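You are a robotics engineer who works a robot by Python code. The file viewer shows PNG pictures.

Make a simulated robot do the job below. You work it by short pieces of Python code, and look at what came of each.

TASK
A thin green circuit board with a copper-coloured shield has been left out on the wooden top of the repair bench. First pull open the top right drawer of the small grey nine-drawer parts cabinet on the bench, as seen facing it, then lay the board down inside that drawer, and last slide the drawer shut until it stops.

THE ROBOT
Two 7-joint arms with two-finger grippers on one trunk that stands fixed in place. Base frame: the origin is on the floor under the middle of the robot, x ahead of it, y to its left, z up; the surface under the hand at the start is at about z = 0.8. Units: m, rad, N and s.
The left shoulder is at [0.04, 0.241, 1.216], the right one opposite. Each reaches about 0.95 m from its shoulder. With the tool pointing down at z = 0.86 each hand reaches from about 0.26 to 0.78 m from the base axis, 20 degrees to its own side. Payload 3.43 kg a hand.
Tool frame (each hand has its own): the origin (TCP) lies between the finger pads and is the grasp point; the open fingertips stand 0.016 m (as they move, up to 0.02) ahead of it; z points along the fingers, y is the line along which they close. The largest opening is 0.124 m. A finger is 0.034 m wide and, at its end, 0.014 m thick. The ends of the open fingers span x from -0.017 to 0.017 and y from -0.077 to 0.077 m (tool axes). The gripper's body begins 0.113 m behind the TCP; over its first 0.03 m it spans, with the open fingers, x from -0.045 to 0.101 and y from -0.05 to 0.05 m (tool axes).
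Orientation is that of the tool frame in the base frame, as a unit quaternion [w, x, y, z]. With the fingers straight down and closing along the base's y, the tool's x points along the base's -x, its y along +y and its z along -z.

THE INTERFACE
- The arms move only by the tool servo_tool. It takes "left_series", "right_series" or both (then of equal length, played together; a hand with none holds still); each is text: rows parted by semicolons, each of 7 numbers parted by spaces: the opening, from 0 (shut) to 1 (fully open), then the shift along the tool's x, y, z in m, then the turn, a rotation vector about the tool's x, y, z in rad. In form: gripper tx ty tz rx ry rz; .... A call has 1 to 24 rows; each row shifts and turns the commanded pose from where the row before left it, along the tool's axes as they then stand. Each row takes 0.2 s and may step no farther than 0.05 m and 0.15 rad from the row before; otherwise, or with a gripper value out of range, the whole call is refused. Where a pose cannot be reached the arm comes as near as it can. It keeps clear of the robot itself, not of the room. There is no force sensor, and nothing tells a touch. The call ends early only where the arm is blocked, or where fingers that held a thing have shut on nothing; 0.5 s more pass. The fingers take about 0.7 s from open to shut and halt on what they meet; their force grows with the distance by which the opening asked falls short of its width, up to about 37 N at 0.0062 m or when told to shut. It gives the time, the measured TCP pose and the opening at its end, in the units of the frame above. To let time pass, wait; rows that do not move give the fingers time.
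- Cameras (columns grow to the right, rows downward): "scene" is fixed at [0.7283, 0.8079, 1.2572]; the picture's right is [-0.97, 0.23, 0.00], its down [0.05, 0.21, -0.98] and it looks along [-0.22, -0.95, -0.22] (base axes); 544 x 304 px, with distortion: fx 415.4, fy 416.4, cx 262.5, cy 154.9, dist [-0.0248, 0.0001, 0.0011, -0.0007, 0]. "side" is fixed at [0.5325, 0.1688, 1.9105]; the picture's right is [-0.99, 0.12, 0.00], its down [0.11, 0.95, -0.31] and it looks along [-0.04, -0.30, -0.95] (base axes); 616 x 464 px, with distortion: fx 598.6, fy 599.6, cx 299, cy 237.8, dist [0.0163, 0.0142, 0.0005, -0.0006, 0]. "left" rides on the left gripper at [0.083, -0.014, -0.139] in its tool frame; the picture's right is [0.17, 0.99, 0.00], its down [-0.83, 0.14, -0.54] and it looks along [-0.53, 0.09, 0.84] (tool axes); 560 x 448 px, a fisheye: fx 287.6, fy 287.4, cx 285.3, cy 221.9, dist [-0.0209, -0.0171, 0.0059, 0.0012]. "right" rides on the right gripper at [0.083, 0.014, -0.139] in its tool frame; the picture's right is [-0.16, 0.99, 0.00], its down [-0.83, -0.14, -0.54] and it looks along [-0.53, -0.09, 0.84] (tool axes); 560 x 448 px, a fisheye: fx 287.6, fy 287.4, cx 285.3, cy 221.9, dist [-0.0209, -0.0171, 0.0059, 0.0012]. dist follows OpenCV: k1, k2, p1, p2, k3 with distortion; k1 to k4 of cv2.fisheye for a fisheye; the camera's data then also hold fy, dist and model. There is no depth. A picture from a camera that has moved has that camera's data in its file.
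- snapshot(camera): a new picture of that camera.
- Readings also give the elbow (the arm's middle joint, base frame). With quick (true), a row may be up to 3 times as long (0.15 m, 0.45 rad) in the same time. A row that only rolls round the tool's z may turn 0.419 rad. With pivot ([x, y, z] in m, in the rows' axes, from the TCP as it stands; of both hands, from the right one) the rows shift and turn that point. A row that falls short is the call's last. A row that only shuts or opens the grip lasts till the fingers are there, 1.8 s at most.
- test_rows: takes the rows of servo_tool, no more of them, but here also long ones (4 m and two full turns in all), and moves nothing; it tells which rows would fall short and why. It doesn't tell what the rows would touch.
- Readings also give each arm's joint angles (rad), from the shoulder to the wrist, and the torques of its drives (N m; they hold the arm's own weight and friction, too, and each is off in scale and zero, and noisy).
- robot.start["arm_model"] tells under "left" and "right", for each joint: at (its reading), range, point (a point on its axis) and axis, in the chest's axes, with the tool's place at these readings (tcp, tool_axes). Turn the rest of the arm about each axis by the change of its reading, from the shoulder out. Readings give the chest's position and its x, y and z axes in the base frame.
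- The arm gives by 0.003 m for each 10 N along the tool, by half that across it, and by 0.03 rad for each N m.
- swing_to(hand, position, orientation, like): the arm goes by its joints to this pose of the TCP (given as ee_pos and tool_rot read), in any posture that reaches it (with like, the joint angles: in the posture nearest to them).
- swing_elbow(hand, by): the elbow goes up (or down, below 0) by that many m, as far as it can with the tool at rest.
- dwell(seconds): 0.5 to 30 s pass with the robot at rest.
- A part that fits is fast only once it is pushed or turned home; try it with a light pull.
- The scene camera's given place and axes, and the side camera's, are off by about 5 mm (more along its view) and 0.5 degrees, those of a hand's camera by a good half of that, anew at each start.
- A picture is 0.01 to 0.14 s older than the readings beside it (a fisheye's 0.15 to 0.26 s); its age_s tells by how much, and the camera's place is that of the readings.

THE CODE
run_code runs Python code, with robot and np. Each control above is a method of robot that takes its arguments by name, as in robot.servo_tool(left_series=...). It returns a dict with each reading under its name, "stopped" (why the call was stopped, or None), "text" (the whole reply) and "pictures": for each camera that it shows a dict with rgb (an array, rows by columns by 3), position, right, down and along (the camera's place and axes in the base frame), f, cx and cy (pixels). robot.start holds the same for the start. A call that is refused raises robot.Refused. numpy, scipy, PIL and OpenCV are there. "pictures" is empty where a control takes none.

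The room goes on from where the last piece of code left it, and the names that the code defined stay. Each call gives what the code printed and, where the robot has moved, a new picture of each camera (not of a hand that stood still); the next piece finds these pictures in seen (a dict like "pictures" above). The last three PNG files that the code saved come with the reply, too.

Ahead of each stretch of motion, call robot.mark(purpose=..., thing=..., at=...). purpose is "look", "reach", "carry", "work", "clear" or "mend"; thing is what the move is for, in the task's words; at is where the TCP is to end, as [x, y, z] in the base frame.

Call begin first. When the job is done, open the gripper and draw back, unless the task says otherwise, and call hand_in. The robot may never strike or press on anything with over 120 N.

Request:
begin()

```text
The code runs in /workdir/runs/start0.
time: 0.0
left_ee_pos: [0.3176, 0.1243, 1.2134]
left_tool_rot: [-0.001, 0.042, 0.999, -0.001]
left_grip_width: 0.124
left_joint angles: [1.983, 0.651, -1.22, 2.157, -1.812, 2.346, -2.44]
left_joint torques: [15.4, -1.31, 8.51, -2.78, -0.11, -0.1, -0.05]
left_elbow: [0.3192, 0.4407, 1.3483]
right_ee_pos: [0.3547, -0.2172, 1.1351]
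right_tool_rot: [-0.001, 0.045, 0.999, 0.001]
right_grip_width: 0.1238
right_joint angles: [1.876, 0.969, -1.367, 2.26, -1.95, 2.258, -2.506]
right_joint torques: [13.61, -2.03, 9.01, -1.95, -0.16, 0.12, 0.11]
right_elbow: [0.2584, -0.5262, 1.293]
chest position: [-0.0001, -0.0012, 1.2158]
chest axes: [[1.0, 0.0, 0.0], [0.0, 1.0, 0.0], [0.0, 0.0, 1.0]]
at 0 s; pictures: scene, right, left, side
```

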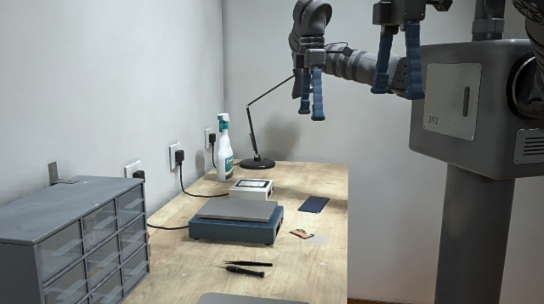

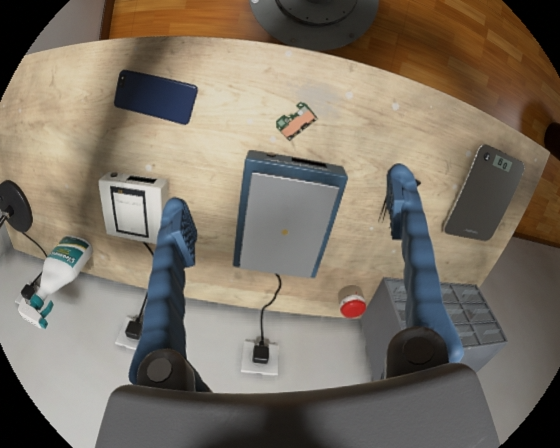

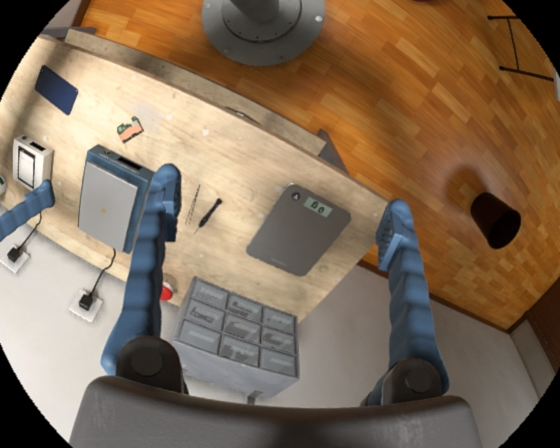

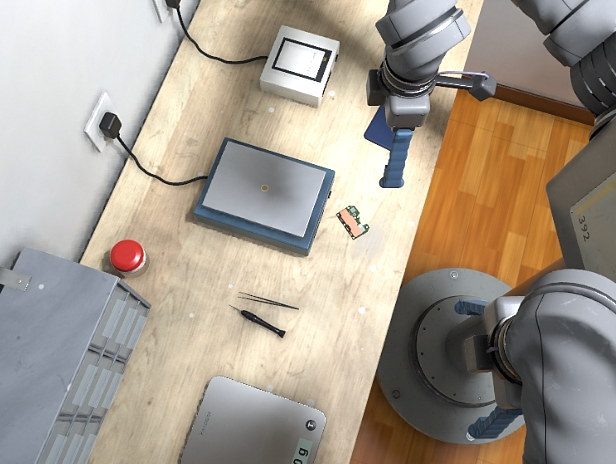

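```python
import cv2, json
from PIL import Image
P=robot.start['pictures']
for k,v in P.items():
    print(k,{a:(b if a!='rgb' else b.shape) for a,b in v.items()})
print(robot.start['arm_model'])
print(robot.start.keys())
def crop(pic,box,s,name):
    im=Image.fromarray(pic['rgb']).crop(box); im=im.resize((im.width*s,im.height*s),Image.BICUBIC); im.save(name)
crop(P['scene'],(0,150,180,304),6,'a.png')
crop(P['side'],(0,230,200,464),5,'b.png')
crop(P['left'],(160,260,320,410),6,'c.png')
```

```text
scene {'position': array([0.7283, 0.8079, 1.2572]), 'right': array([-0.9738,  0.2275,  0.    ]), 'down': array([ 0.0492,  0.2104, -0.9764]), 'along': array([-0.2221, -0.9508, -0.2161]), 'f': 415.4, 'cx': 262.5, 'cy': 154.9, 'fy': 416.4, 'dist': array([-0.0248,  0.0001,  0.0011, -0.0007,  0.    ]), 'model': 'radial', 'age_s': 0.057, 'rgb': (304, 544, 3)}
right {'position': array([ 0.272 , -0.1967,  1.2736]), 'right': array([0.2522, 0.9676, 0.0026]), 'down': array([ 0.8152, -0.214 ,  0.5381]), 'along': array([ 0.5213, -0.1337, -0.8429]), 'f': 287.6, 'cx': 285.3, 'cy': 221.9, 'fy': 287.4, 'dist': array([-0.0209, -0.0171,  0.0059,  0.0012]), 'model': 'fisheye', 'age_s': 0.225, 'rgb': (448, 560, 3)}
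left {'position': array([0.232 , 0.1167, 1.3522]), 'right': array([-0.0833,  0.9965, -0.001 ]), 'down': array([0.8397, 0.0708, 0.5385]), 'along': array([ 0.5366,  0.0441, -0.8426]), 'f': 287.6, 'cx': 285.3, 'cy': 221.9, 'fy': 287.4, 'dist': array([-0.0209, -0.0171,  0.0059,  0.0012]), 'model': 'fisheye', 'age_s': 0.227, 'rgb': (448, 560, 3)}
side {'position': array([0.5325, 0.1688, 1.9105]), 'right': array([-0.9931,  0.1176,  0.    ]), 'down': array([ 0.1119,  0.9455, -0.3059]), 'along': array([-0.036 , -0.3037, -0.9521]), 'f': 598.6, 'cx': 299.0, 'cy': 237.8, 'fy': 599.6, 'dist': array([ 0.0163,  0.0142,  0.0005, -0.0006,  0.    ]), 'model': 'radial', 'age_s': 0.053, 'rgb': (464, 616, 3)}
{'left': {'at': [1.98339, 0.65136, -1.22051, 2.15653, -1.81252, 2.3459, -2.44014], 'range': [[-1.15192, 2.96706], [-0.40143, 2.56563], [-2.56563, 2.56563], [0.03491, 2.51327], [-2.86234, 2.86234], [-2.86234, 2.86234], [-3.00197, 3.00197]], 'point': [[0.04, 0.1683, 0.0], [0.04, 0.2412, 0.0], [0.1201, 0.3079, 0.035], [0.3188, 0.44, 0.1338], [0.3356, 0.3409, 0.1808], [0.3169, 0.1242, 0.2432], [0.3169, 0.1242, 0.1882]], 'axis': [[0.0, -1.0, 0.0], [-0.401, 0.0, 0.9161], [-0.7285, -0.6062, -0.3189], [0.5672, -0.2729, -0.7771], [0.0827, 0.9576, -0.2759], [0.6128, 0.6131, 0.4987], [0.0011, 0.0013, 1.0]], 'slides': [False, False, False, False, False, False, False], 'tcp': [0.3166, 0.1239, -0.0018], 'tool_axes': [[-0.9965, 0.0836, 0.001], [0.0836, 0.9965, -0.0014], [-0.0011, -0.0013, -1.0]]}, 'right': {'at': [1.87605, 0.96866, -1.36642, 2.26038, -1.95023, 2.25933, -2.50647], 'range': [[-1.15192, 2.96706], [-0.40143, 2.56563], [-2.56563, 2.56563], [0.03491, 2.51327], [-2.86234, 2.86234], [-2.86234, 2.86234], [-3.00197, 3.00197]], 'point': [[0.04, -0.1684, 0.0], [0.04, -0.2413, 0.0], [0.0994, -0.3318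, 0.0187], [0.26, -0.5258, 0.076], [0.3087, -0.4332, 0.1131], [0.3547, -0.2178, 0.1647], [0.3546, -0.2177, 0.1097]], 'axis': [[0.0, -1.0, 0.0], [0.3006, 0.0, -0.9538], [0.5403, -0.8241, 0.1703], [-0.4539, -0.115, 0.8836], [0.203, 0.9522, 0.2282], [-0.4507, 0.7407, -0.4982], [-0.0008, 0.0022, -1.0]], 'slides': [False, False, False, False, False, False, False], 'tcp': [0.3545, -0.2172, -0.0803], 'tool_axes': [[-0.9961, 0.0881, 0.001], [0.0881, 0.9961, 0.0022], [-0.0008, 0.0022, -1.0]]}}
dict_keys(['stopped', 'text', 'time', 'left_ee_pos', 'left_tool_rot', 'left_grip_width', 'left_joint angles', 'left_joint torques', 'left_elbow', 'right_ee_pos', 'right_tool_rot', 'right_grip_width', 'right_joint angles', 'right_joint torques', 'right_elbow', 'chest position', 'chest axes', 'pictures', 'arm_model'])
at 0 s; pictures: a.png, b.png, c.png
```

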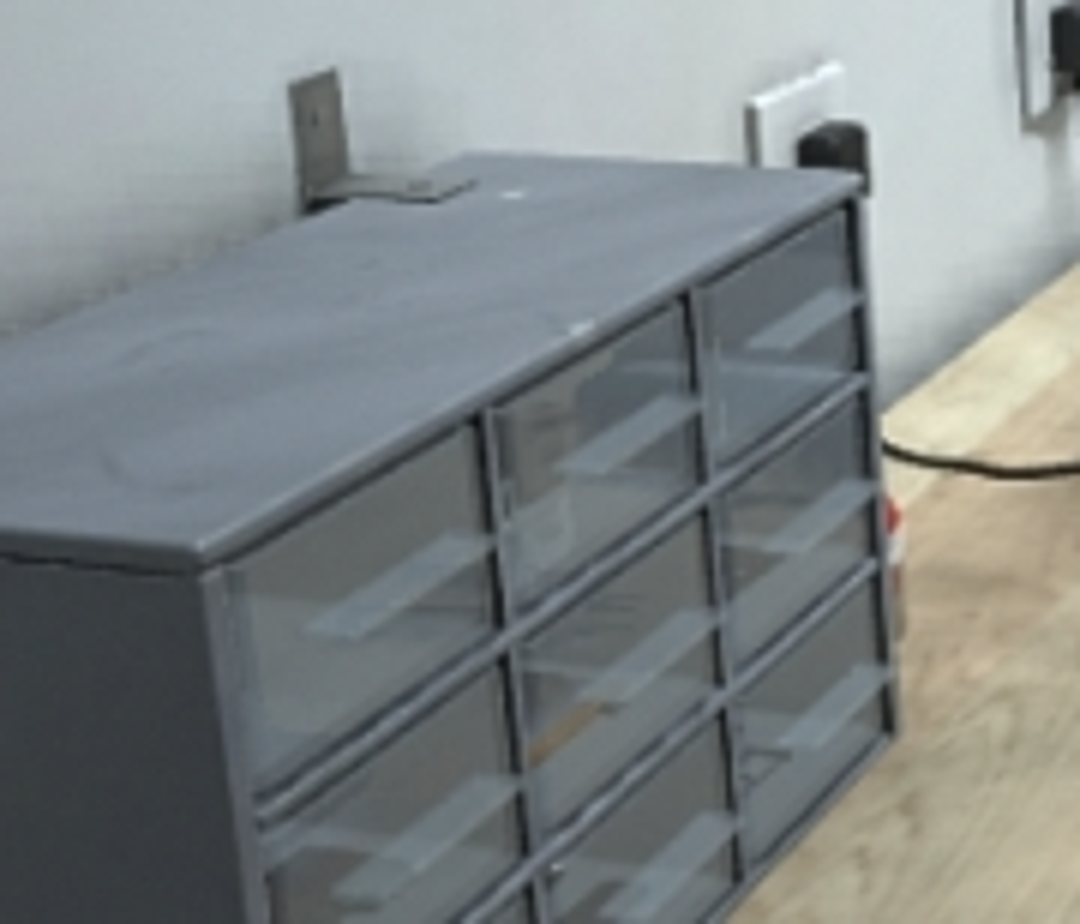

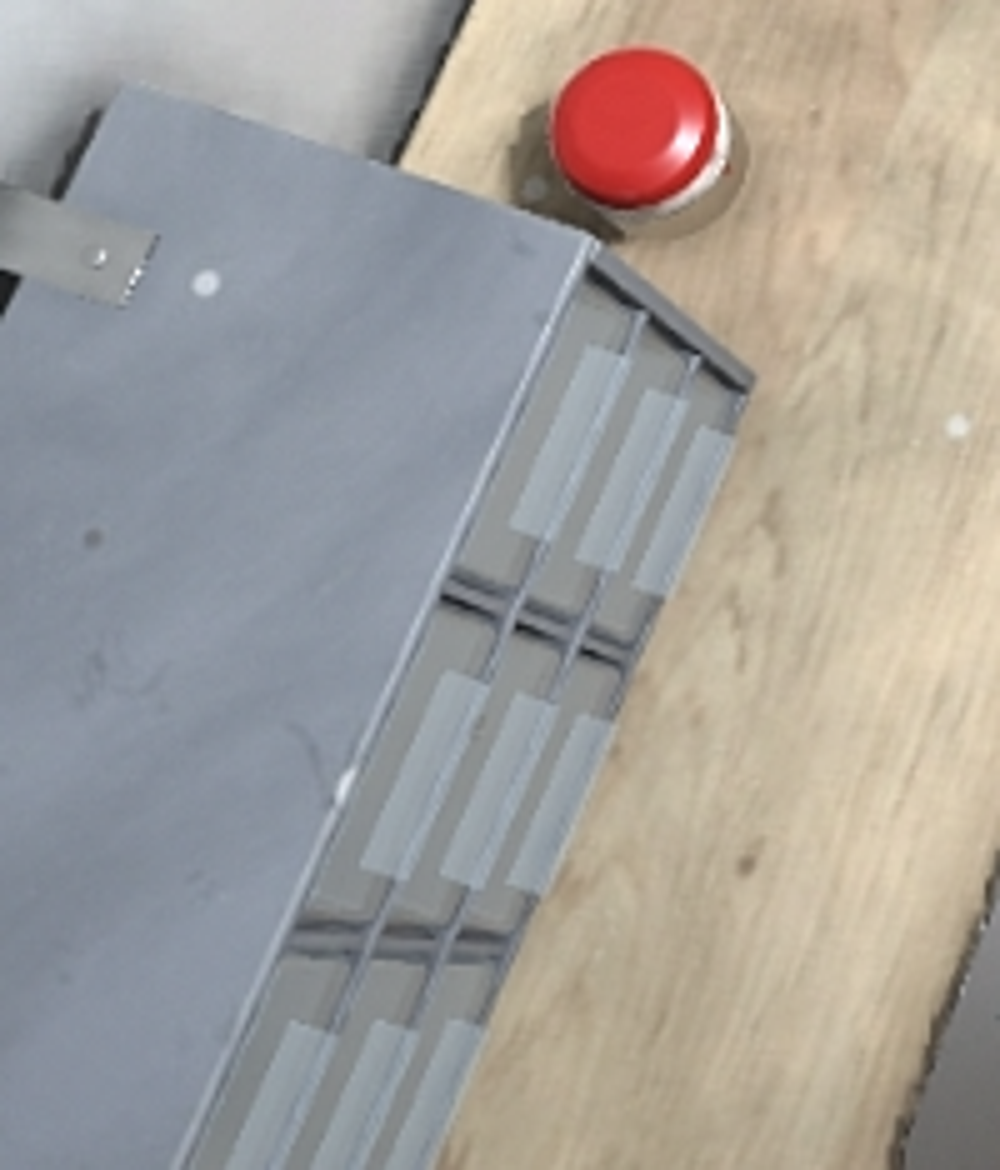

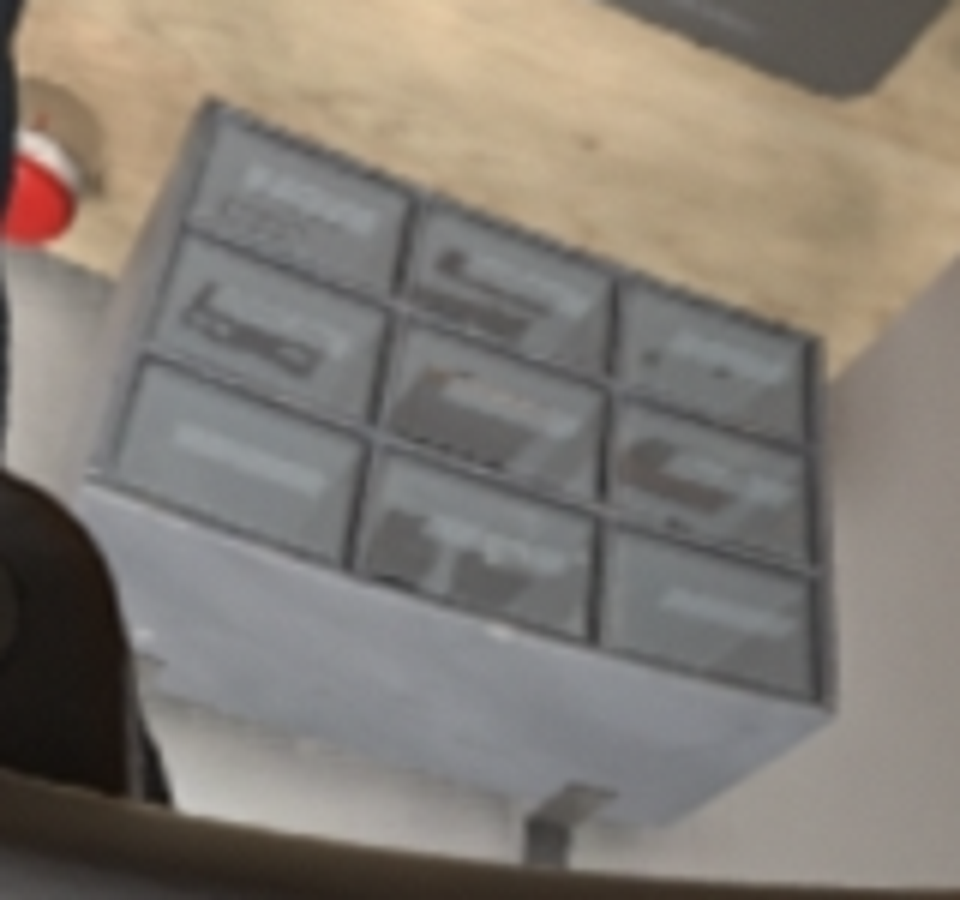

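```python
from scipy.spatial.transform import Rotation as Rot
def KD(p): return np.array([[p['f'],0,p['cx']],[0,p['fy'],p['cy']],[0,0,1.]]), np.array(p['dist'],float)
def Rc(p): return np.array([p['right'],p['down'],p['along']]).T
def ray(p,uv):
    K,D=KD(p); pt=np.array(uv,float).reshape(1,1,2)
    n=(cv2.fisheye.undistortPoints(pt,K,D) if p['model']=='fisheye' else cv2.undistortPoints(pt,K,D)).ravel()
    d=Rc(p)@np.array([n[0],n[1],1]); return np.array(p['position']),d/np.linalg.norm(d)
def proj(p,X):
    K,D=KD(p); X=np.atleast_2d(np.array(X,float)); Xc=(np.linalg.solve(Rc(p),(X-p['position']).T)).T.reshape(-1,1,3).copy()
    z=np.zeros(3)
    u=(cv2.fisheye.projectPoints(Xc,z,z,K,D) if p['model']=='fisheye' else cv2.projectPoints(Xc,z,z,K,D))[0]
    return u.reshape(-1,2)
def onz(p,uv,z):
    o,d=ray(p,uv); return o+d*(z-o[2])/d[2]
def tri(*obs):
    A=np.zeros((3,3));b=np.zeros(3);rs=[ray(p,uv) for p,uv in obs]
    for o,d in rs:
        M=np.eye(3)-np.outer(d,d);A+=M;b+=M@o
    X=np.linalg.solve(A,b)
    return X,[round(float(np.linalg.norm(np.cross(X-o,d))),4) for o,d in rs]
def un(box,s,uv): return (box[0]+(uv[0]+.5)/s-.5, box[1]+(uv[1]+.5)/s-.5)
np.set_printoptions(precision=4,suppress=True)
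sc=lambda *uv:(P['scene'],un((0,150),6,uv))
sd=lambda *uv:(P['side'],un((0,230),5,uv))
lf=lambda *uv:(P['left'],un((160,260),6,uv))
print('top front right',tri(sc(862,177),sd(592,238),lf(85,483)))
print('bot front right',tri(sc(897,737),sd(757,378),lf(210,97)))
print('top front left',tri(sc(203,550),lf(835,712)))
print('top back right',tri(sc(465,153),sd(128,85)))
print('tab TR left-inner', tri(sc(745,345),sd(510,527)))
print('tab TR left-outer', tri(sc(785,350),sd(552,542)))
print('tab TR right-inner', tri(sc(830,290),sd(588,345)))
print('tab TR right-outer', tri(sc(866,294),sd(632,357)))
print('tab TM left-inner', tri(sc(555,468),sd(360,865)))
print('tab TM left-outer', tri(sc(600,476),sd(408,880)))
print('tab TM right-inner', tri(sc(662,397),sd(445,672)))
print('tab TM right-outer', tri(sc(702,402),sd(490,685)))
crop(P['scene'],(275,215,335,255),14,'a.png')
crop(P['side'],(325,195,385,250),14,'b.png')
crop(P['right'],(265,90,330,150),14,'c.png')
```

```text
top front right (array([ 0.7824, -0.0881,  1.0142]), [0.0005, 0.0012, 0.0015])
bot front right (array([ 0.7833, -0.0883,  0.7951]), [0.0005, 0.0007, 0.0011])
top front left (array([0.9193, 0.2087, 1.0142]), [0.0004, 0.0004])
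top back right (array([ 0.9262, -0.1533,  1.0137]), [0.002, 0.002])
tab TR left-inner (array([ 0.8183, -0.0071,  0.9815]), [0.0004, 0.0004])
tab TR left-outer (array([ 0.8055, -0.001 ,  0.9809]), [0.0006, 0.0006])
tab TR right-inner (array([ 0.7939, -0.0617,  0.9807]), [0.0002, 0.0002])
tab TR right-outer (array([ 0.7811, -0.0565,  0.9799]), [0.0007, 0.0007])
tab TM left-inner (array([0.8632, 0.0883, 0.9812]), [0.0011, 0.0011])
tab TM left-outer (array([0.8499, 0.0943, 0.9799]), [0.0008, 0.0008])
tab TM right-inner (array([0.8391, 0.0346, 0.9806]), [0.0, 0.0])
tab TM right-outer (array([0.8263, 0.04  , 0.9798]), [0.0004, 0.0004])
at 0 s; pictures: a.png, b.png, c.png
```

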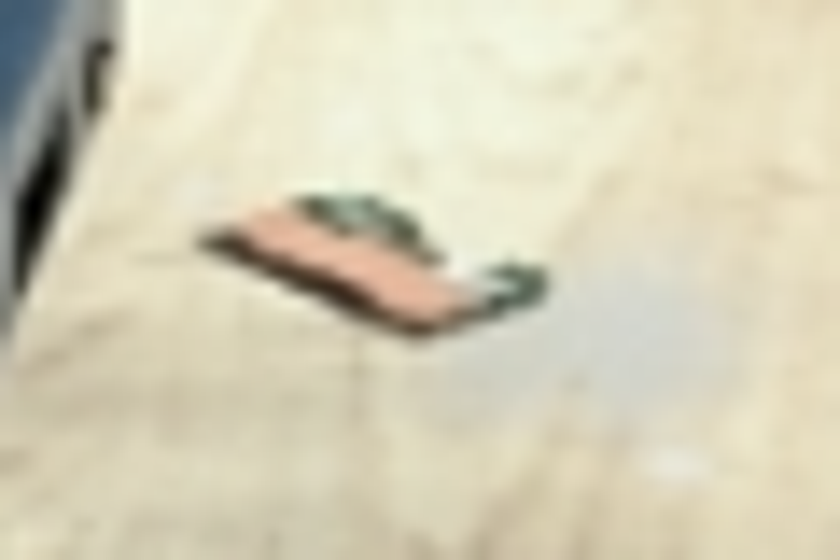

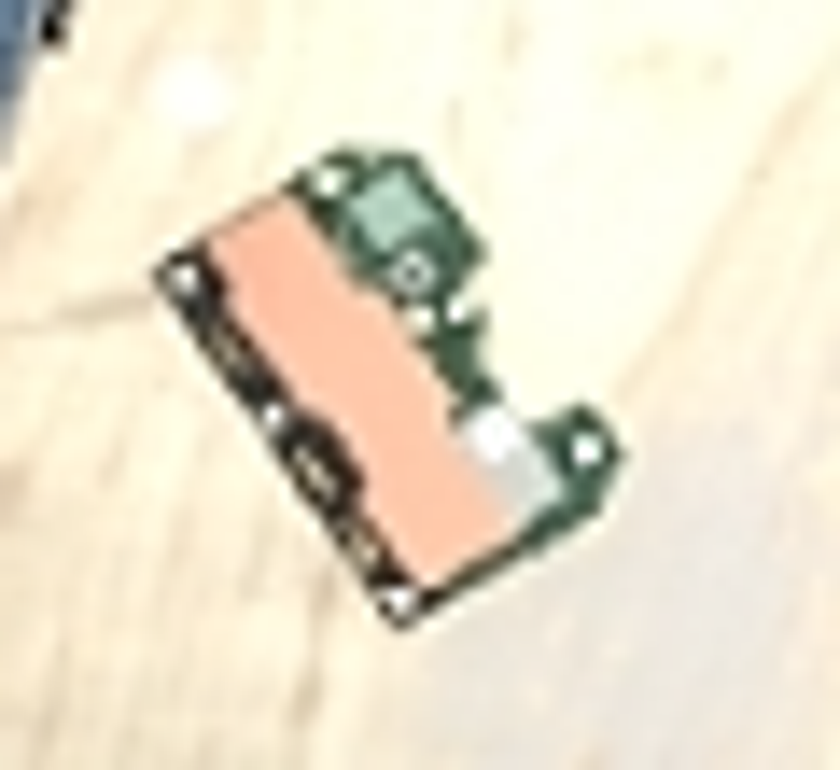

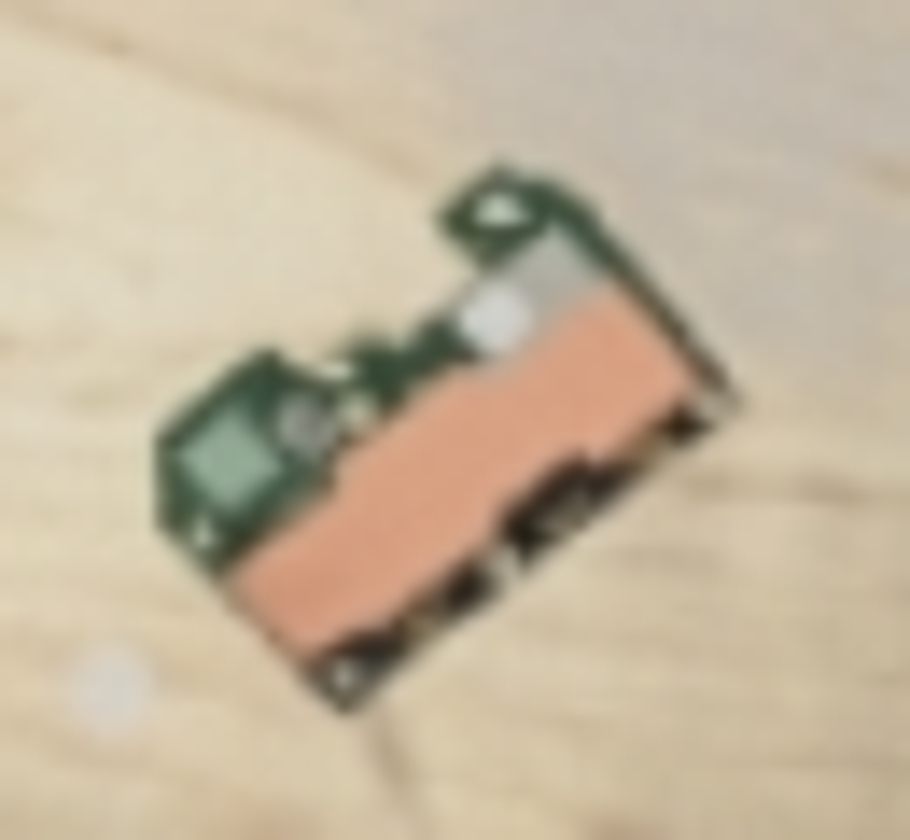

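```python
sc2=lambda *uv:(P['scene'],un((275,215),14,uv))
sd2=lambda *uv:(P['side'],un((325,195),14,uv))
rt2=lambda *uv:(P['right'],un((265,90),14,uv))
print('A',tri(sc2(195,243),sd2(150,272),rt2(345,718)))
print('B',tri(sc2(418,338),sd2(400,632),rt2(745,402)))
print('hole',tri(sd2(587,450),rt2(500,210)))
print('hole',tri(sd2(182,275),rt2(345,678)))
print('chip',tri(sd2(390,212),rt2(230,462),sc2(355,213)))
for uv in [(345,718),(745,402),(570,188),(500,163),(437,217),(268,350),(155,437),(158,520)]:
    print(uv,onz(*rt2(*uv),0.798))
for uv in [(150,272),(400,632),(600,510),(628,455),(583,400),(488,250),(412,152),(335,148)]:
    print(uv,onz(*sd2(*uv),0.798))
# tab closeups
crop(P['scene'],(105,170,160,235),16,'a.png')
crop(P['side'],(80,270,160,360),12,'b.png')
crop(P['right'],(350,265,520,385),6,'c.png')
```

```text
A (array([ 0.4118, -0.2256,  0.7993]), [0.0014, 0.0019, 0.0032])
B (array([ 0.3843, -0.1691,  0.8005]), [0.0016, 0.0021, 0.0033])
hole (array([ 0.354 , -0.1926,  0.7948]), [0.0024, 0.0024])
hole (array([ 0.4071, -0.2253,  0.7933]), [0.0025, 0.0025])
chip (array([ 0.3768, -0.2305,  0.8003]), [0.002, 0.0033, 0.0015])
(345, 718) [ 0.4091 -0.2244  0.798 ]
(745, 402) [ 0.3816 -0.1682  0.798 ]
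(570, 188) [ 0.3511 -0.1824  0.798 ]
(500, 163) [ 0.3462 -0.1896  0.798 ]
(437, 217) [ 0.3508 -0.1983  0.798 ]
(268, 350) [ 0.3618 -0.2216  0.798 ]
(155, 437) [ 0.3688 -0.2373  0.798 ]
(158, 520) [ 0.379  -0.2397  0.798 ]
(150, 272) [ 0.4134 -0.2267  0.798 ]
(400, 632) [ 0.3861 -0.1698  0.798 ]
(600, 510) [ 0.3557 -0.1843  0.798 ]
(628, 455) [ 0.3506 -0.1918  0.798 ]
(583, 400) [ 0.3556 -0.2006  0.798 ]
(488, 250) [ 0.3655 -0.2244  0.798 ]
(412, 152) [ 0.3741 -0.2403  0.798 ]
(335, 148) [ 0.3848 -0.2422  0.798 ]
at 0 s; pictures: a.png, b.png, c.png
```

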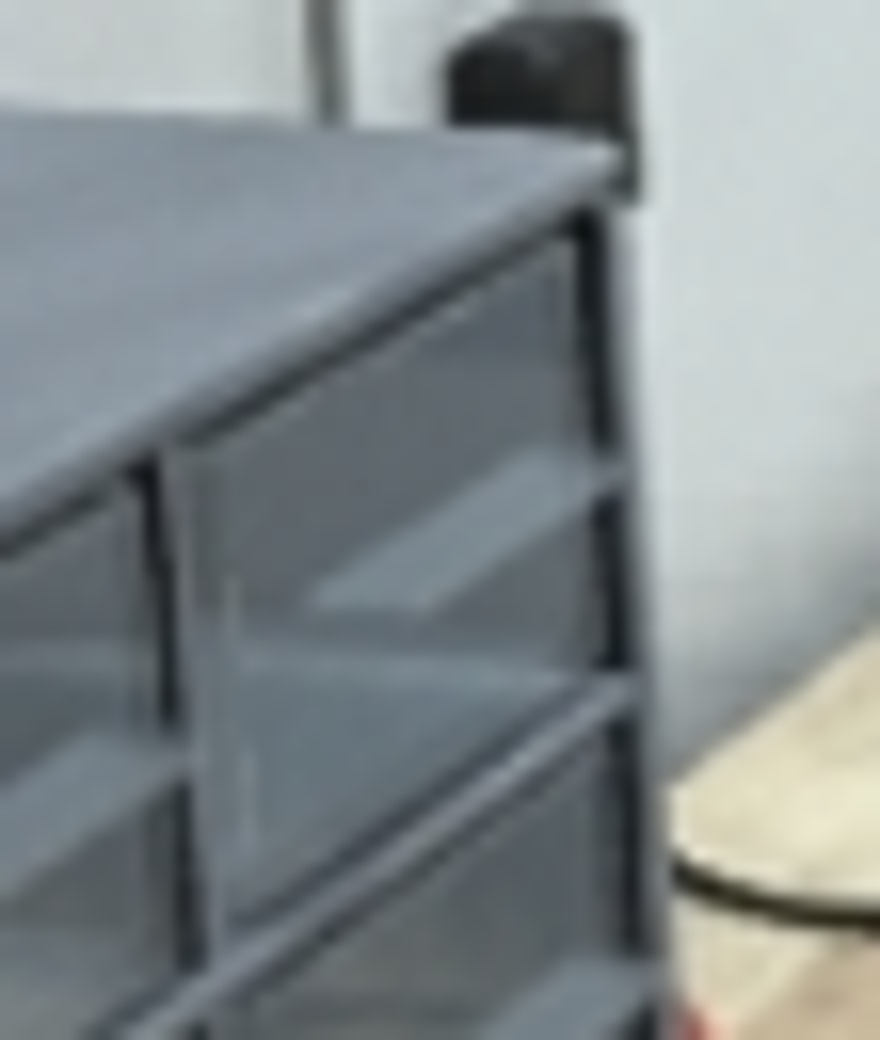

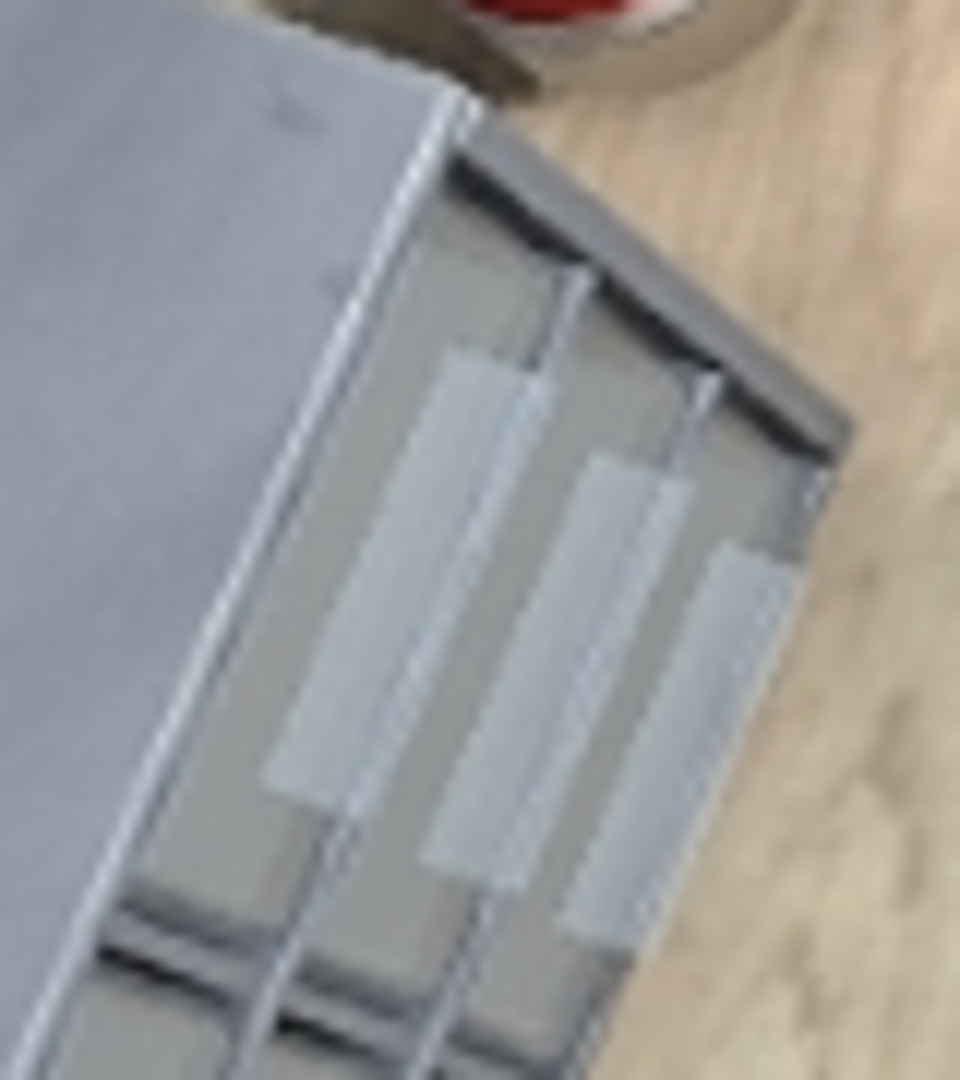

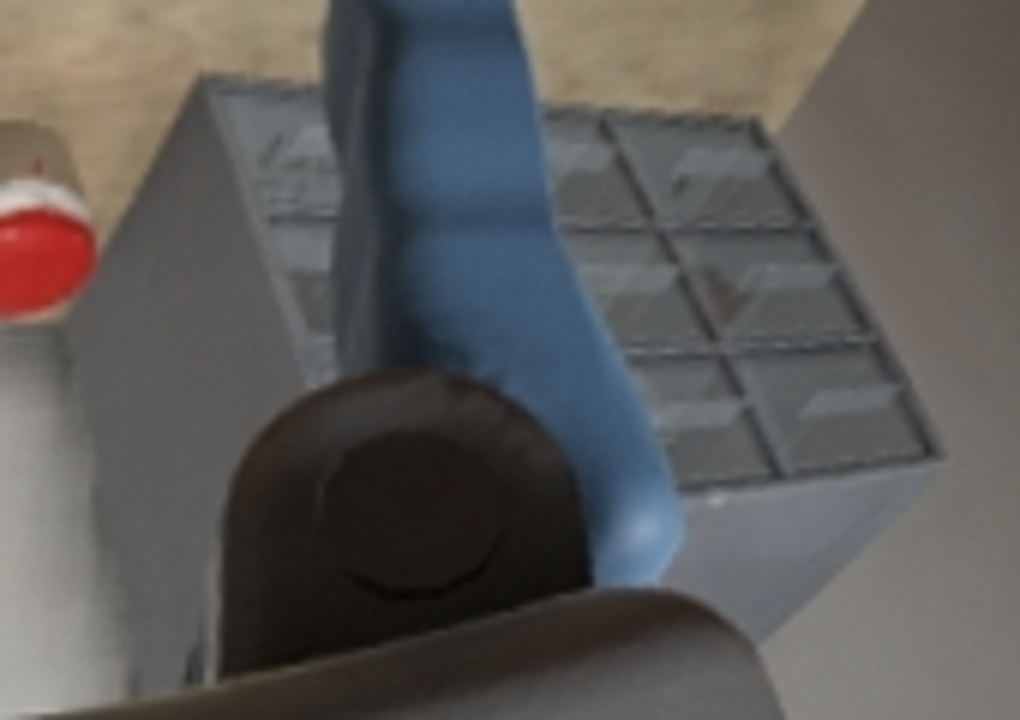

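```python
def multi(items,name):
    ims=[]
    for p,box,s in items:
        im=Image.fromarray(p['rgb']).crop(box); ims.append(im.resize((im.width*s,im.height*s),Image.BICUBIC))
    W=sum(i.width for i in ims);H=max(i.height for i in ims)
    o=Image.new('RGB',(W,H));x=0
    for i in ims:o.paste(i,(x,0));x+=i.width
    o.save(name)
multi([(P['scene'],(285,40,340,130),9),(P['scene'],(360,0,440,110),8)],'a.png')
multi([(P['side'],(360,90,440,200),8),(P['side'],(445,285,535,450),6)],'b.png')
multi([(P['right'],(140,185,215,300),8),(P['right'],(375,150,450,265),8)],'c.png')
```

```text
at 0 s; pictures: a.png, b.png, c.png
```

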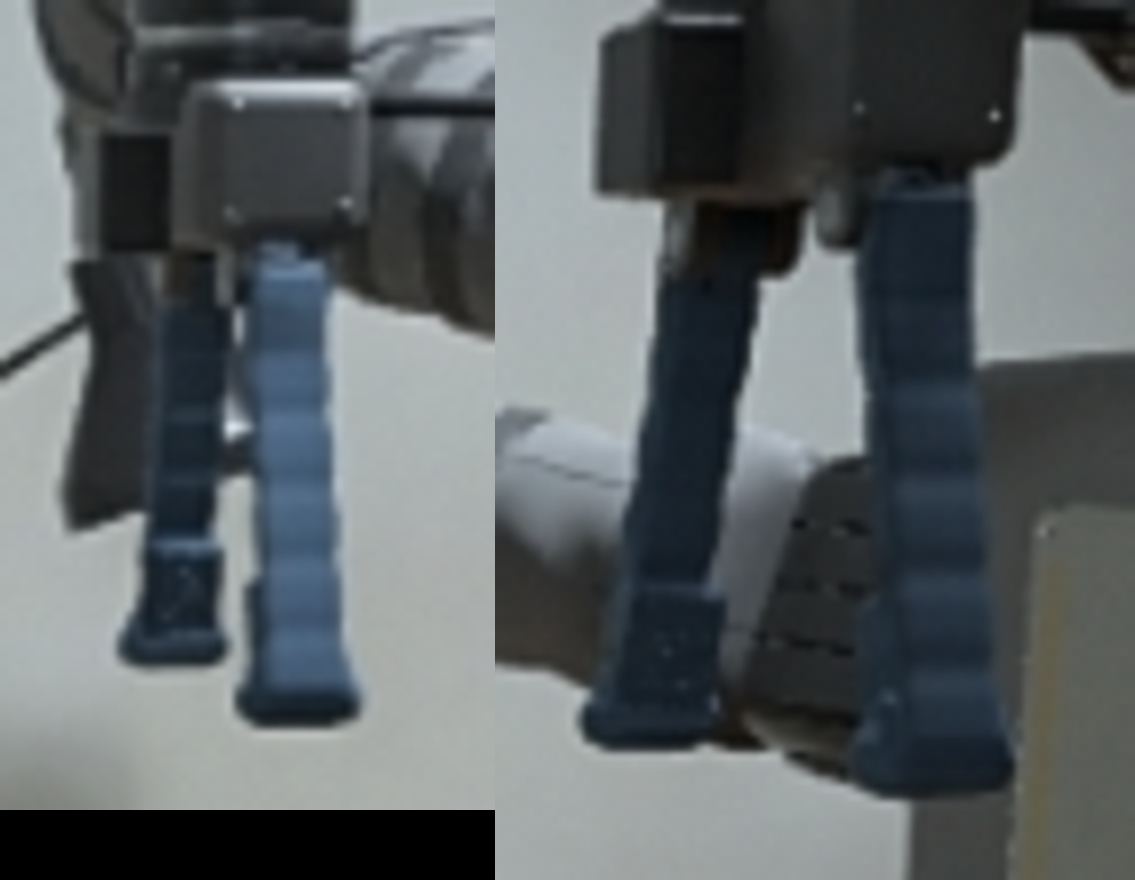

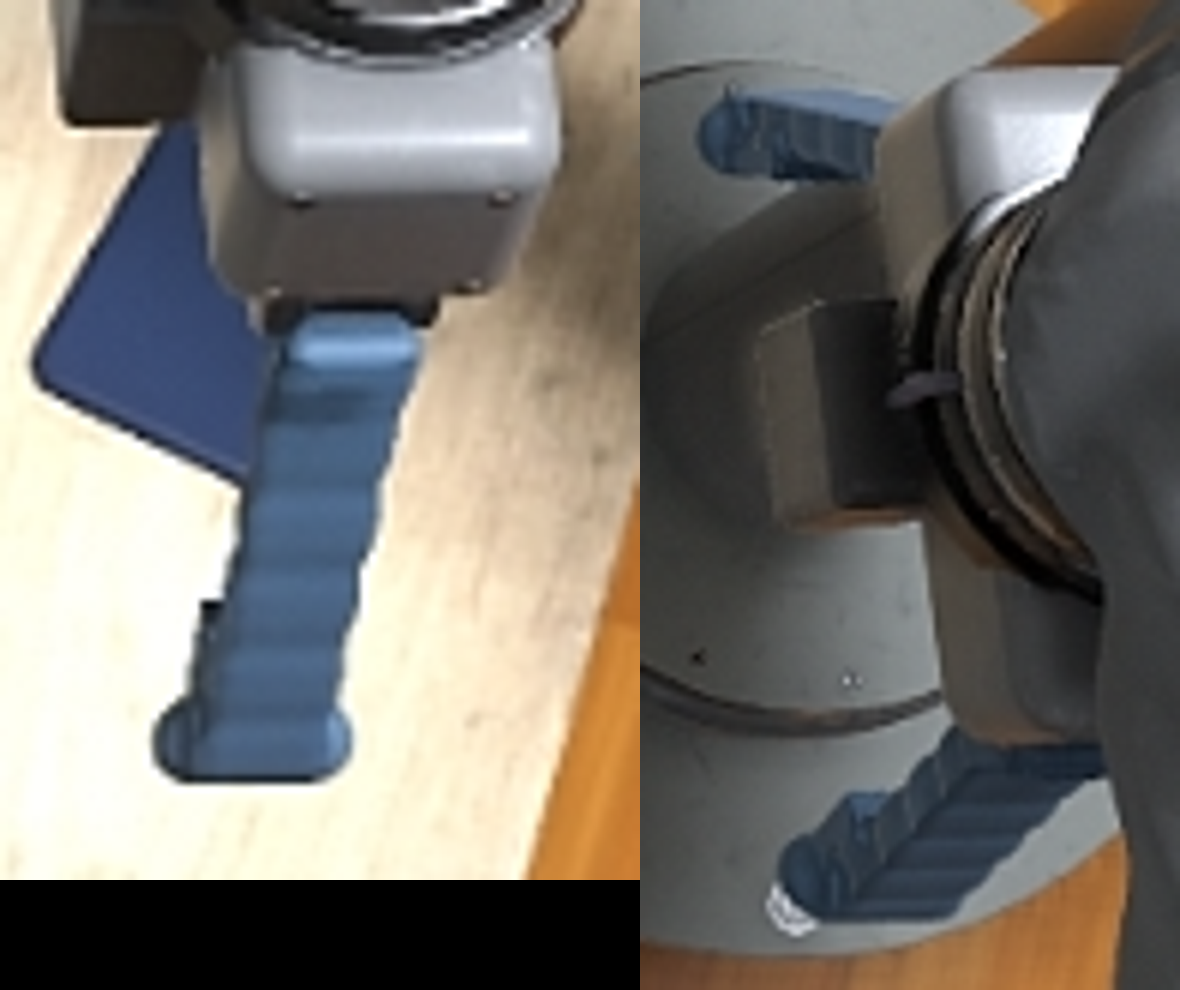

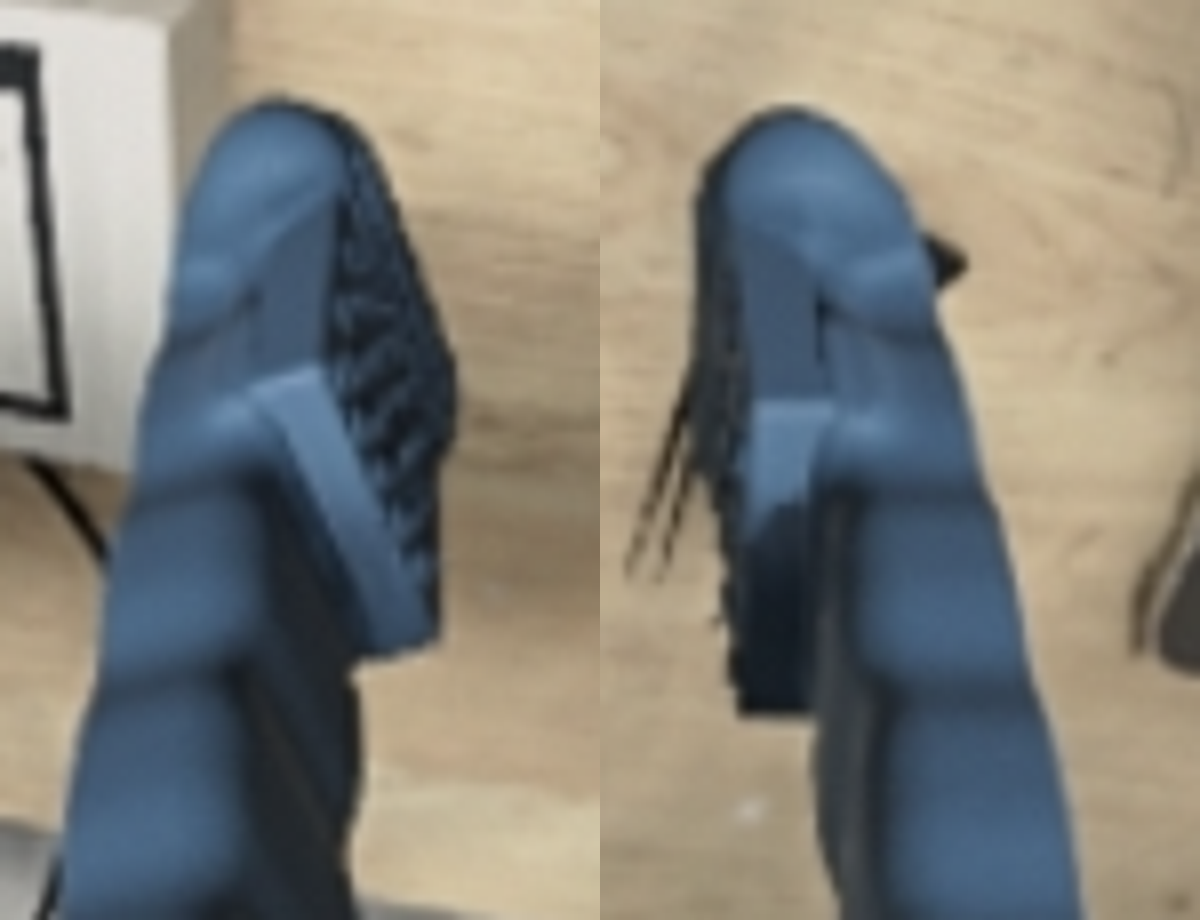

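```python
from scipy.spatial.transform import Slerp
def q2R(q): return Rot.from_quat([q[1],q[2],q[3],q[0]]).as_matrix()
def R2q(R):
    q=Rot.from_matrix(R).as_quat(); return [q[3],q[0],q[1],q[2]]
cmd={h:(np.array(robot.start[h+'_ee_pos'],float),q2R(robot.start[h+'_tool_rot']),1.0) for h in('left','right')}
def rows_from(start,poses):
    p,R=start[:2];out=[]
    for p2,R2,g in poses:
        t=R.T@(p2-p);r=Rot.from_matrix(R.T@R2).as_rotvec()
        out.append(' '.join('%.5f'%v for v in [g,*t,*r]));p,R=p2,R2
    return '; '.join(out)
def ease(N,a=0.25):
    t=(np.arange(N)+.5)/N; v=np.minimum(1,np.minimum(t,1-t)/a); return np.cumsum(v)/v.sum()
def path(start,end,N,ctrl=(),a=0.25):
    p0,R0,g0=start;p1,R1,g1=end
    pts=[np.array(x,float) for x in [p0,*ctrl,p1]]
    def bez(s):
        q=list(pts)
        while len(q)>1:q=[(1-s)*q[i]+s*q[i+1] for i in range(len(q)-1)]
        return q[0]
    ss=np.linspace(0,1,400);B=np.array([bez(s) for s in ss]);L=np.r_[0,np.cumsum(np.linalg.norm(np.diff(B,axis=0),axis=1))]
    rv=Rot.from_matrix(R0.T@R1).as_rotvec()
    return [(bez(np.interp(s*L[-1],L,ss)) if L[-1]>1e-9 else pts[0],R0@Rot.from_rotvec(rv*s).as_matrix(),g0+(g1-g0)*s) for s in ease(N,a)]
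def stats(start,poses):
    a=np.array([[float(x) for x in r.split()] for r in rows_from(start,poses).split(';')])
    return len(a),np.linalg.norm(a[:,1:4],axis=1).max(),np.linalg.norm(a[:,4:],axis=1).max()
def test(h,poses):
    print(stats(cmd[h],poses)); r=robot.test_rows(**{h+'_series':rows_from(cmd[h],poses)}); print(r['text']); return r
def go(h,poses):
    global last
    r=robot.servo_tool(**{h+'_series':rows_from(cmd[h],poses)}); cmd[h]=poses[-1]; last=r
    print('stopped',r['stopped'],'t',r['time'],'pos',r[h+'_ee_pos'],'err',np.array(r[h+'_ee_pos'])-cmd[h][0],'roterr',Rot.from_matrix(q2R(r[h+'_tool_rot'])@cmd[h][1].T).as_rotvec(),'grip',r[h+'_grip_width'])
    print(' q',r[h+'_joint angles'],'tau',r[h+'_joint torques'],'elbow',r[h+'_elbow'])
    return r
Z=np.array([0,0,1.])
u=np.array([0.1369,0.2968,0]);u/=np.linalg.norm(u); n=np.array([u[1],-u[0],0])
F=np.array([0.8061,-0.0344,0.980])  # tab root centre
RL=np.array([u,Z,n]).T; RL2=np.array([-u,-Z,n]).T
pre=F-n*0.075
for R in(RL,RL2):
    ps=path(cmd['left'],(pre,R,0.3),21)
    ps+= [(F-n*0.021,R,0.3),(F-n*0.13,R,0.3)]
    r=test('left',ps)
print(r.keys())
```

```text
(23, np.float64(0.109), np.float64(0.14642532636125488))
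left hand would fall short: row 14, 15, 16, 17, 18, 19, 20, 21, 22, 23 (row 14: joint 3, 5 at its end (1 is at the shoulder); short by 0.024 m and 0.122 rad; another posture of the arm reaches the last pose)
(23, np.float64(0.109), np.float64(0.12092552666827629))
left hand would fall short: row 15, 16, 17, 18, 19, 20, 21, 22, 23 (row 15: joint 5 at its end (1 is at the shoulder); short by 0.032 m and 0.122 rad; another posture of the arm reaches the last pose)
dict_keys(['stopped', 'text', 'left hand would fall short', 'pictures'])
at 0 s; pictures: scene, side
```

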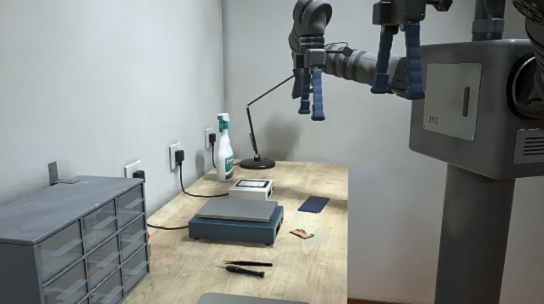

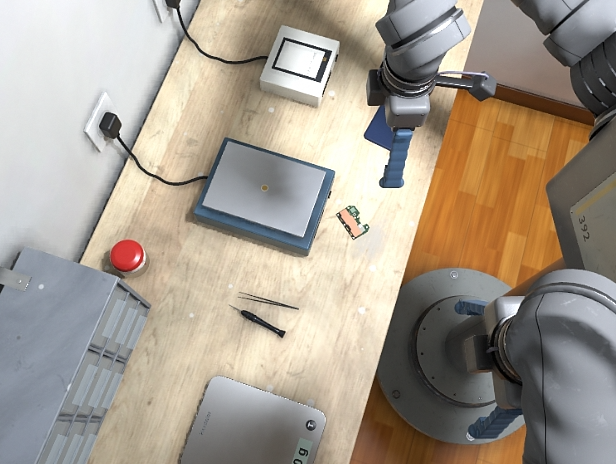

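```python
def leanR(d,th,camfar):
    d=np.array(d,float);d/=np.linalg.norm(d);th=np.radians(th)
    z=d*np.sin(th)-Z*np.cos(th); x=d*np.cos(th)+Z*np.sin(th)
    if not camfar:x=-x
    return np.array([x,np.cross(z,x),z]).T
bl=np.array([-0.436,0.90,0]);bl/=np.linalg.norm(bl)
Bc=np.array([0.379,-0.206,0.818])
for camfar in(True,False):
  for th in(12,15,18,22):
    Rg=leanR(bl if camfar else -bl,th,camfar);Rp=leanR(n,th,camfar)
    pl=F-n*0.065;pl[2]=0.967
    ps=[(Bc+Z*0.08,Rg,.5),(Bc,Rg,.5),(Bc+Z*0.1,Rg,.5),(pl+Z*0.09-n*0.01,Rp,.5),(pl,Rp,.5)]
    print('---',camfar,th);test('right',ps)
```

```text
--- True 12
(5, np.float64(0.4352174501326894), np.float64(2.454098832260021))
right hand would fall short: row 4, 5 (row 4: the arm is stretched; short by 0.003 m and 0.017 rad; no clear posture reaches the last pose from here; it does with the tool turned by [0.087, -0.244, 0.035] rad about the base axes)
--- True 15
(5, np.float64(0.4352172343784193), np.float64(2.4540922863250274))
every row is in reach
--- True 18
(5, np.float64(0.43521502467171325), np.float64(2.45409301575959))
every row is in reach
--- True 22
(5, np.float64(0.4352164007709268), np.float64(2.4540974761406686))
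every row is in reach
--- False 12
(5, np.float64(0.4352170430945921), np.float64(1.0494255718725363))
right hand would fall short: row 4, 5 (row 4: the arm is stretched; short by 0.004 m and 0.0 rad; no clear posture reaches the last pose from here; it does with the tool turned by [0.087, -0.244, 0.035] rad about the base axes)
--- False 15
(5, np.float64(0.43521566159778763), np.float64(1.0602128716441808))
every row is in reach
--- False 18
(5, np.float64(0.43521651473720524), np.float64(1.0732068351440929))
every row is in reach
--- False 22
(5, np.float64(0.43521664524693904), np.float64(1.0938591824362036))
every row is in reach
at 0 s; pictures: scene, side
```

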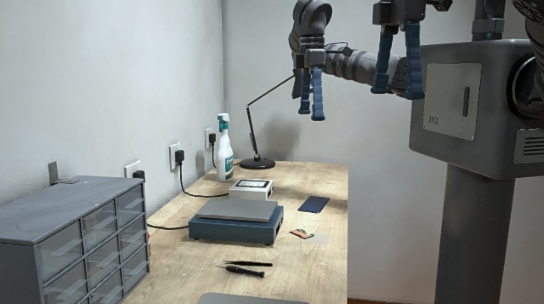

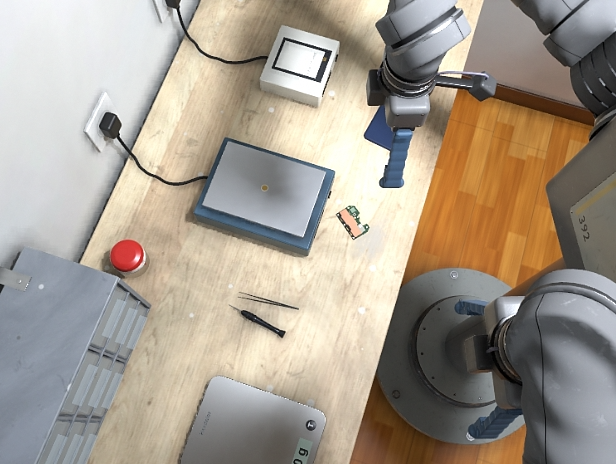

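```python
from scipy.optimize import least_squares
AM=robot.start['arm_model'];CH=np.array(robot.start['chest position'])
def fk(h,q):
    m=AM[h];R=np.eye(3);t=np.zeros(3);pts=[]
    for i in range(7):
        a=np.array(m['axis'][i]);a=a/np.linalg.norm(a);p=np.array(m['point'][i]);pts.append(R@p+t+CH)
        Ri=cv2.Rodrigues(a*(q[i]-m['at'][i]))[0]
        t=t+R@(p-Ri@p);R=R@Ri
    return R@np.array(m['tcp'])+t+CH,R@np.array(m['tool_axes']).T,np.array(pts)
def ik(h,p,R,q0,ez=None):
    rg=np.array(AM[h]['range'])
    def f(q):
        p2,R2,pts=fk(h,q)
        e=[*(p2-p),*(0.3*Rot.from_matrix(R2@R.T).as_rotvec())]
        if ez is not None:e.append(0.3*(pts[3][2]-ez))
        else:e+=list(0.001*(q-q0))
        return e
    s=least_squares(f,np.clip(q0,rg[:,0]+1e-3,rg[:,1]-1e-3),bounds=(rg[:,0],rg[:,1]),max_nfev=60)
    return s.x,np.linalg.norm(s.fun[:6])
rng=np.random.default_rng(0);rg=np.array(AM['left']['range'])
sols=[]
for nm,R in(('camleft',RL),('camright',RL2)):
  for ez in(0.95,1.05,1.15,1.25):
    S=[]
    for k in range(14):
        q0=np.r_[1.3,.6,-1,1.3,rng.uniform(-2.8,2.8,3)]
        q,e=ik('left',pre,R,q0,ez)
        if e<1e-4 and not any(np.abs(q-s).max()<.05 for s in S):S.append(q)
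    for q in S:
        print(nm,ez,q.round(2),'elbow',fk('left',q)[2][3].round(3));sols.append((nm,ez,q))
```

```text
camleft 0.95 [ 0.67  0.32 -0.9   1.53 -0.37 -0.5  -0.27] elbow [0.277 0.332 0.95 ]
camleft 0.95 [ 0.67  0.32 -0.9   1.53  2.51  0.5   2.62] elbow [0.277 0.332 0.95 ]
camleft 1.05 [ 1.06  0.46 -1.49  1.53 -0.47 -0.78  0.48] elbow [0.339 0.375 1.05 ]
camleft 1.15 [ 1.42  0.39 -2.03  1.53 -0.33 -1.05  0.98] elbow [0.383 0.355 1.15 ]
camleft 1.15 [ 1.42  0.39 -2.04  1.53  2.25  1.05 -2.73] elbow [0.383 0.355 1.15 ]
camright 0.95 [ 0.67  0.32 -0.9   1.52  2.51  0.5  -0.52] elbow [0.277 0.332 0.95 ]
camright 0.95 [ 0.67  0.32 -0.9   1.52 -0.37 -0.5   2.87] elbow [0.277 0.332 0.95 ]
camright 1.05 [ 1.06  0.46 -1.49  1.52 -0.47 -0.78 -2.66] elbow [0.339 0.375 1.05 ]
camright 1.05 [ 1.06  0.46 -1.49  1.52  2.27  0.78  0.07] elbow [0.339 0.375 1.05 ]
camright 1.15 [ 1.42  0.39 -2.04  1.52  2.25  1.05  0.41] elbow [0.383 0.355 1.15 ]
camright 1.15 [ 1.42  0.39 -2.04  1.52 -0.33 -1.05 -2.17] elbow [0.383 0.355 1.15 ]
at 0 s; pictures: none, as the robot has not moved
```

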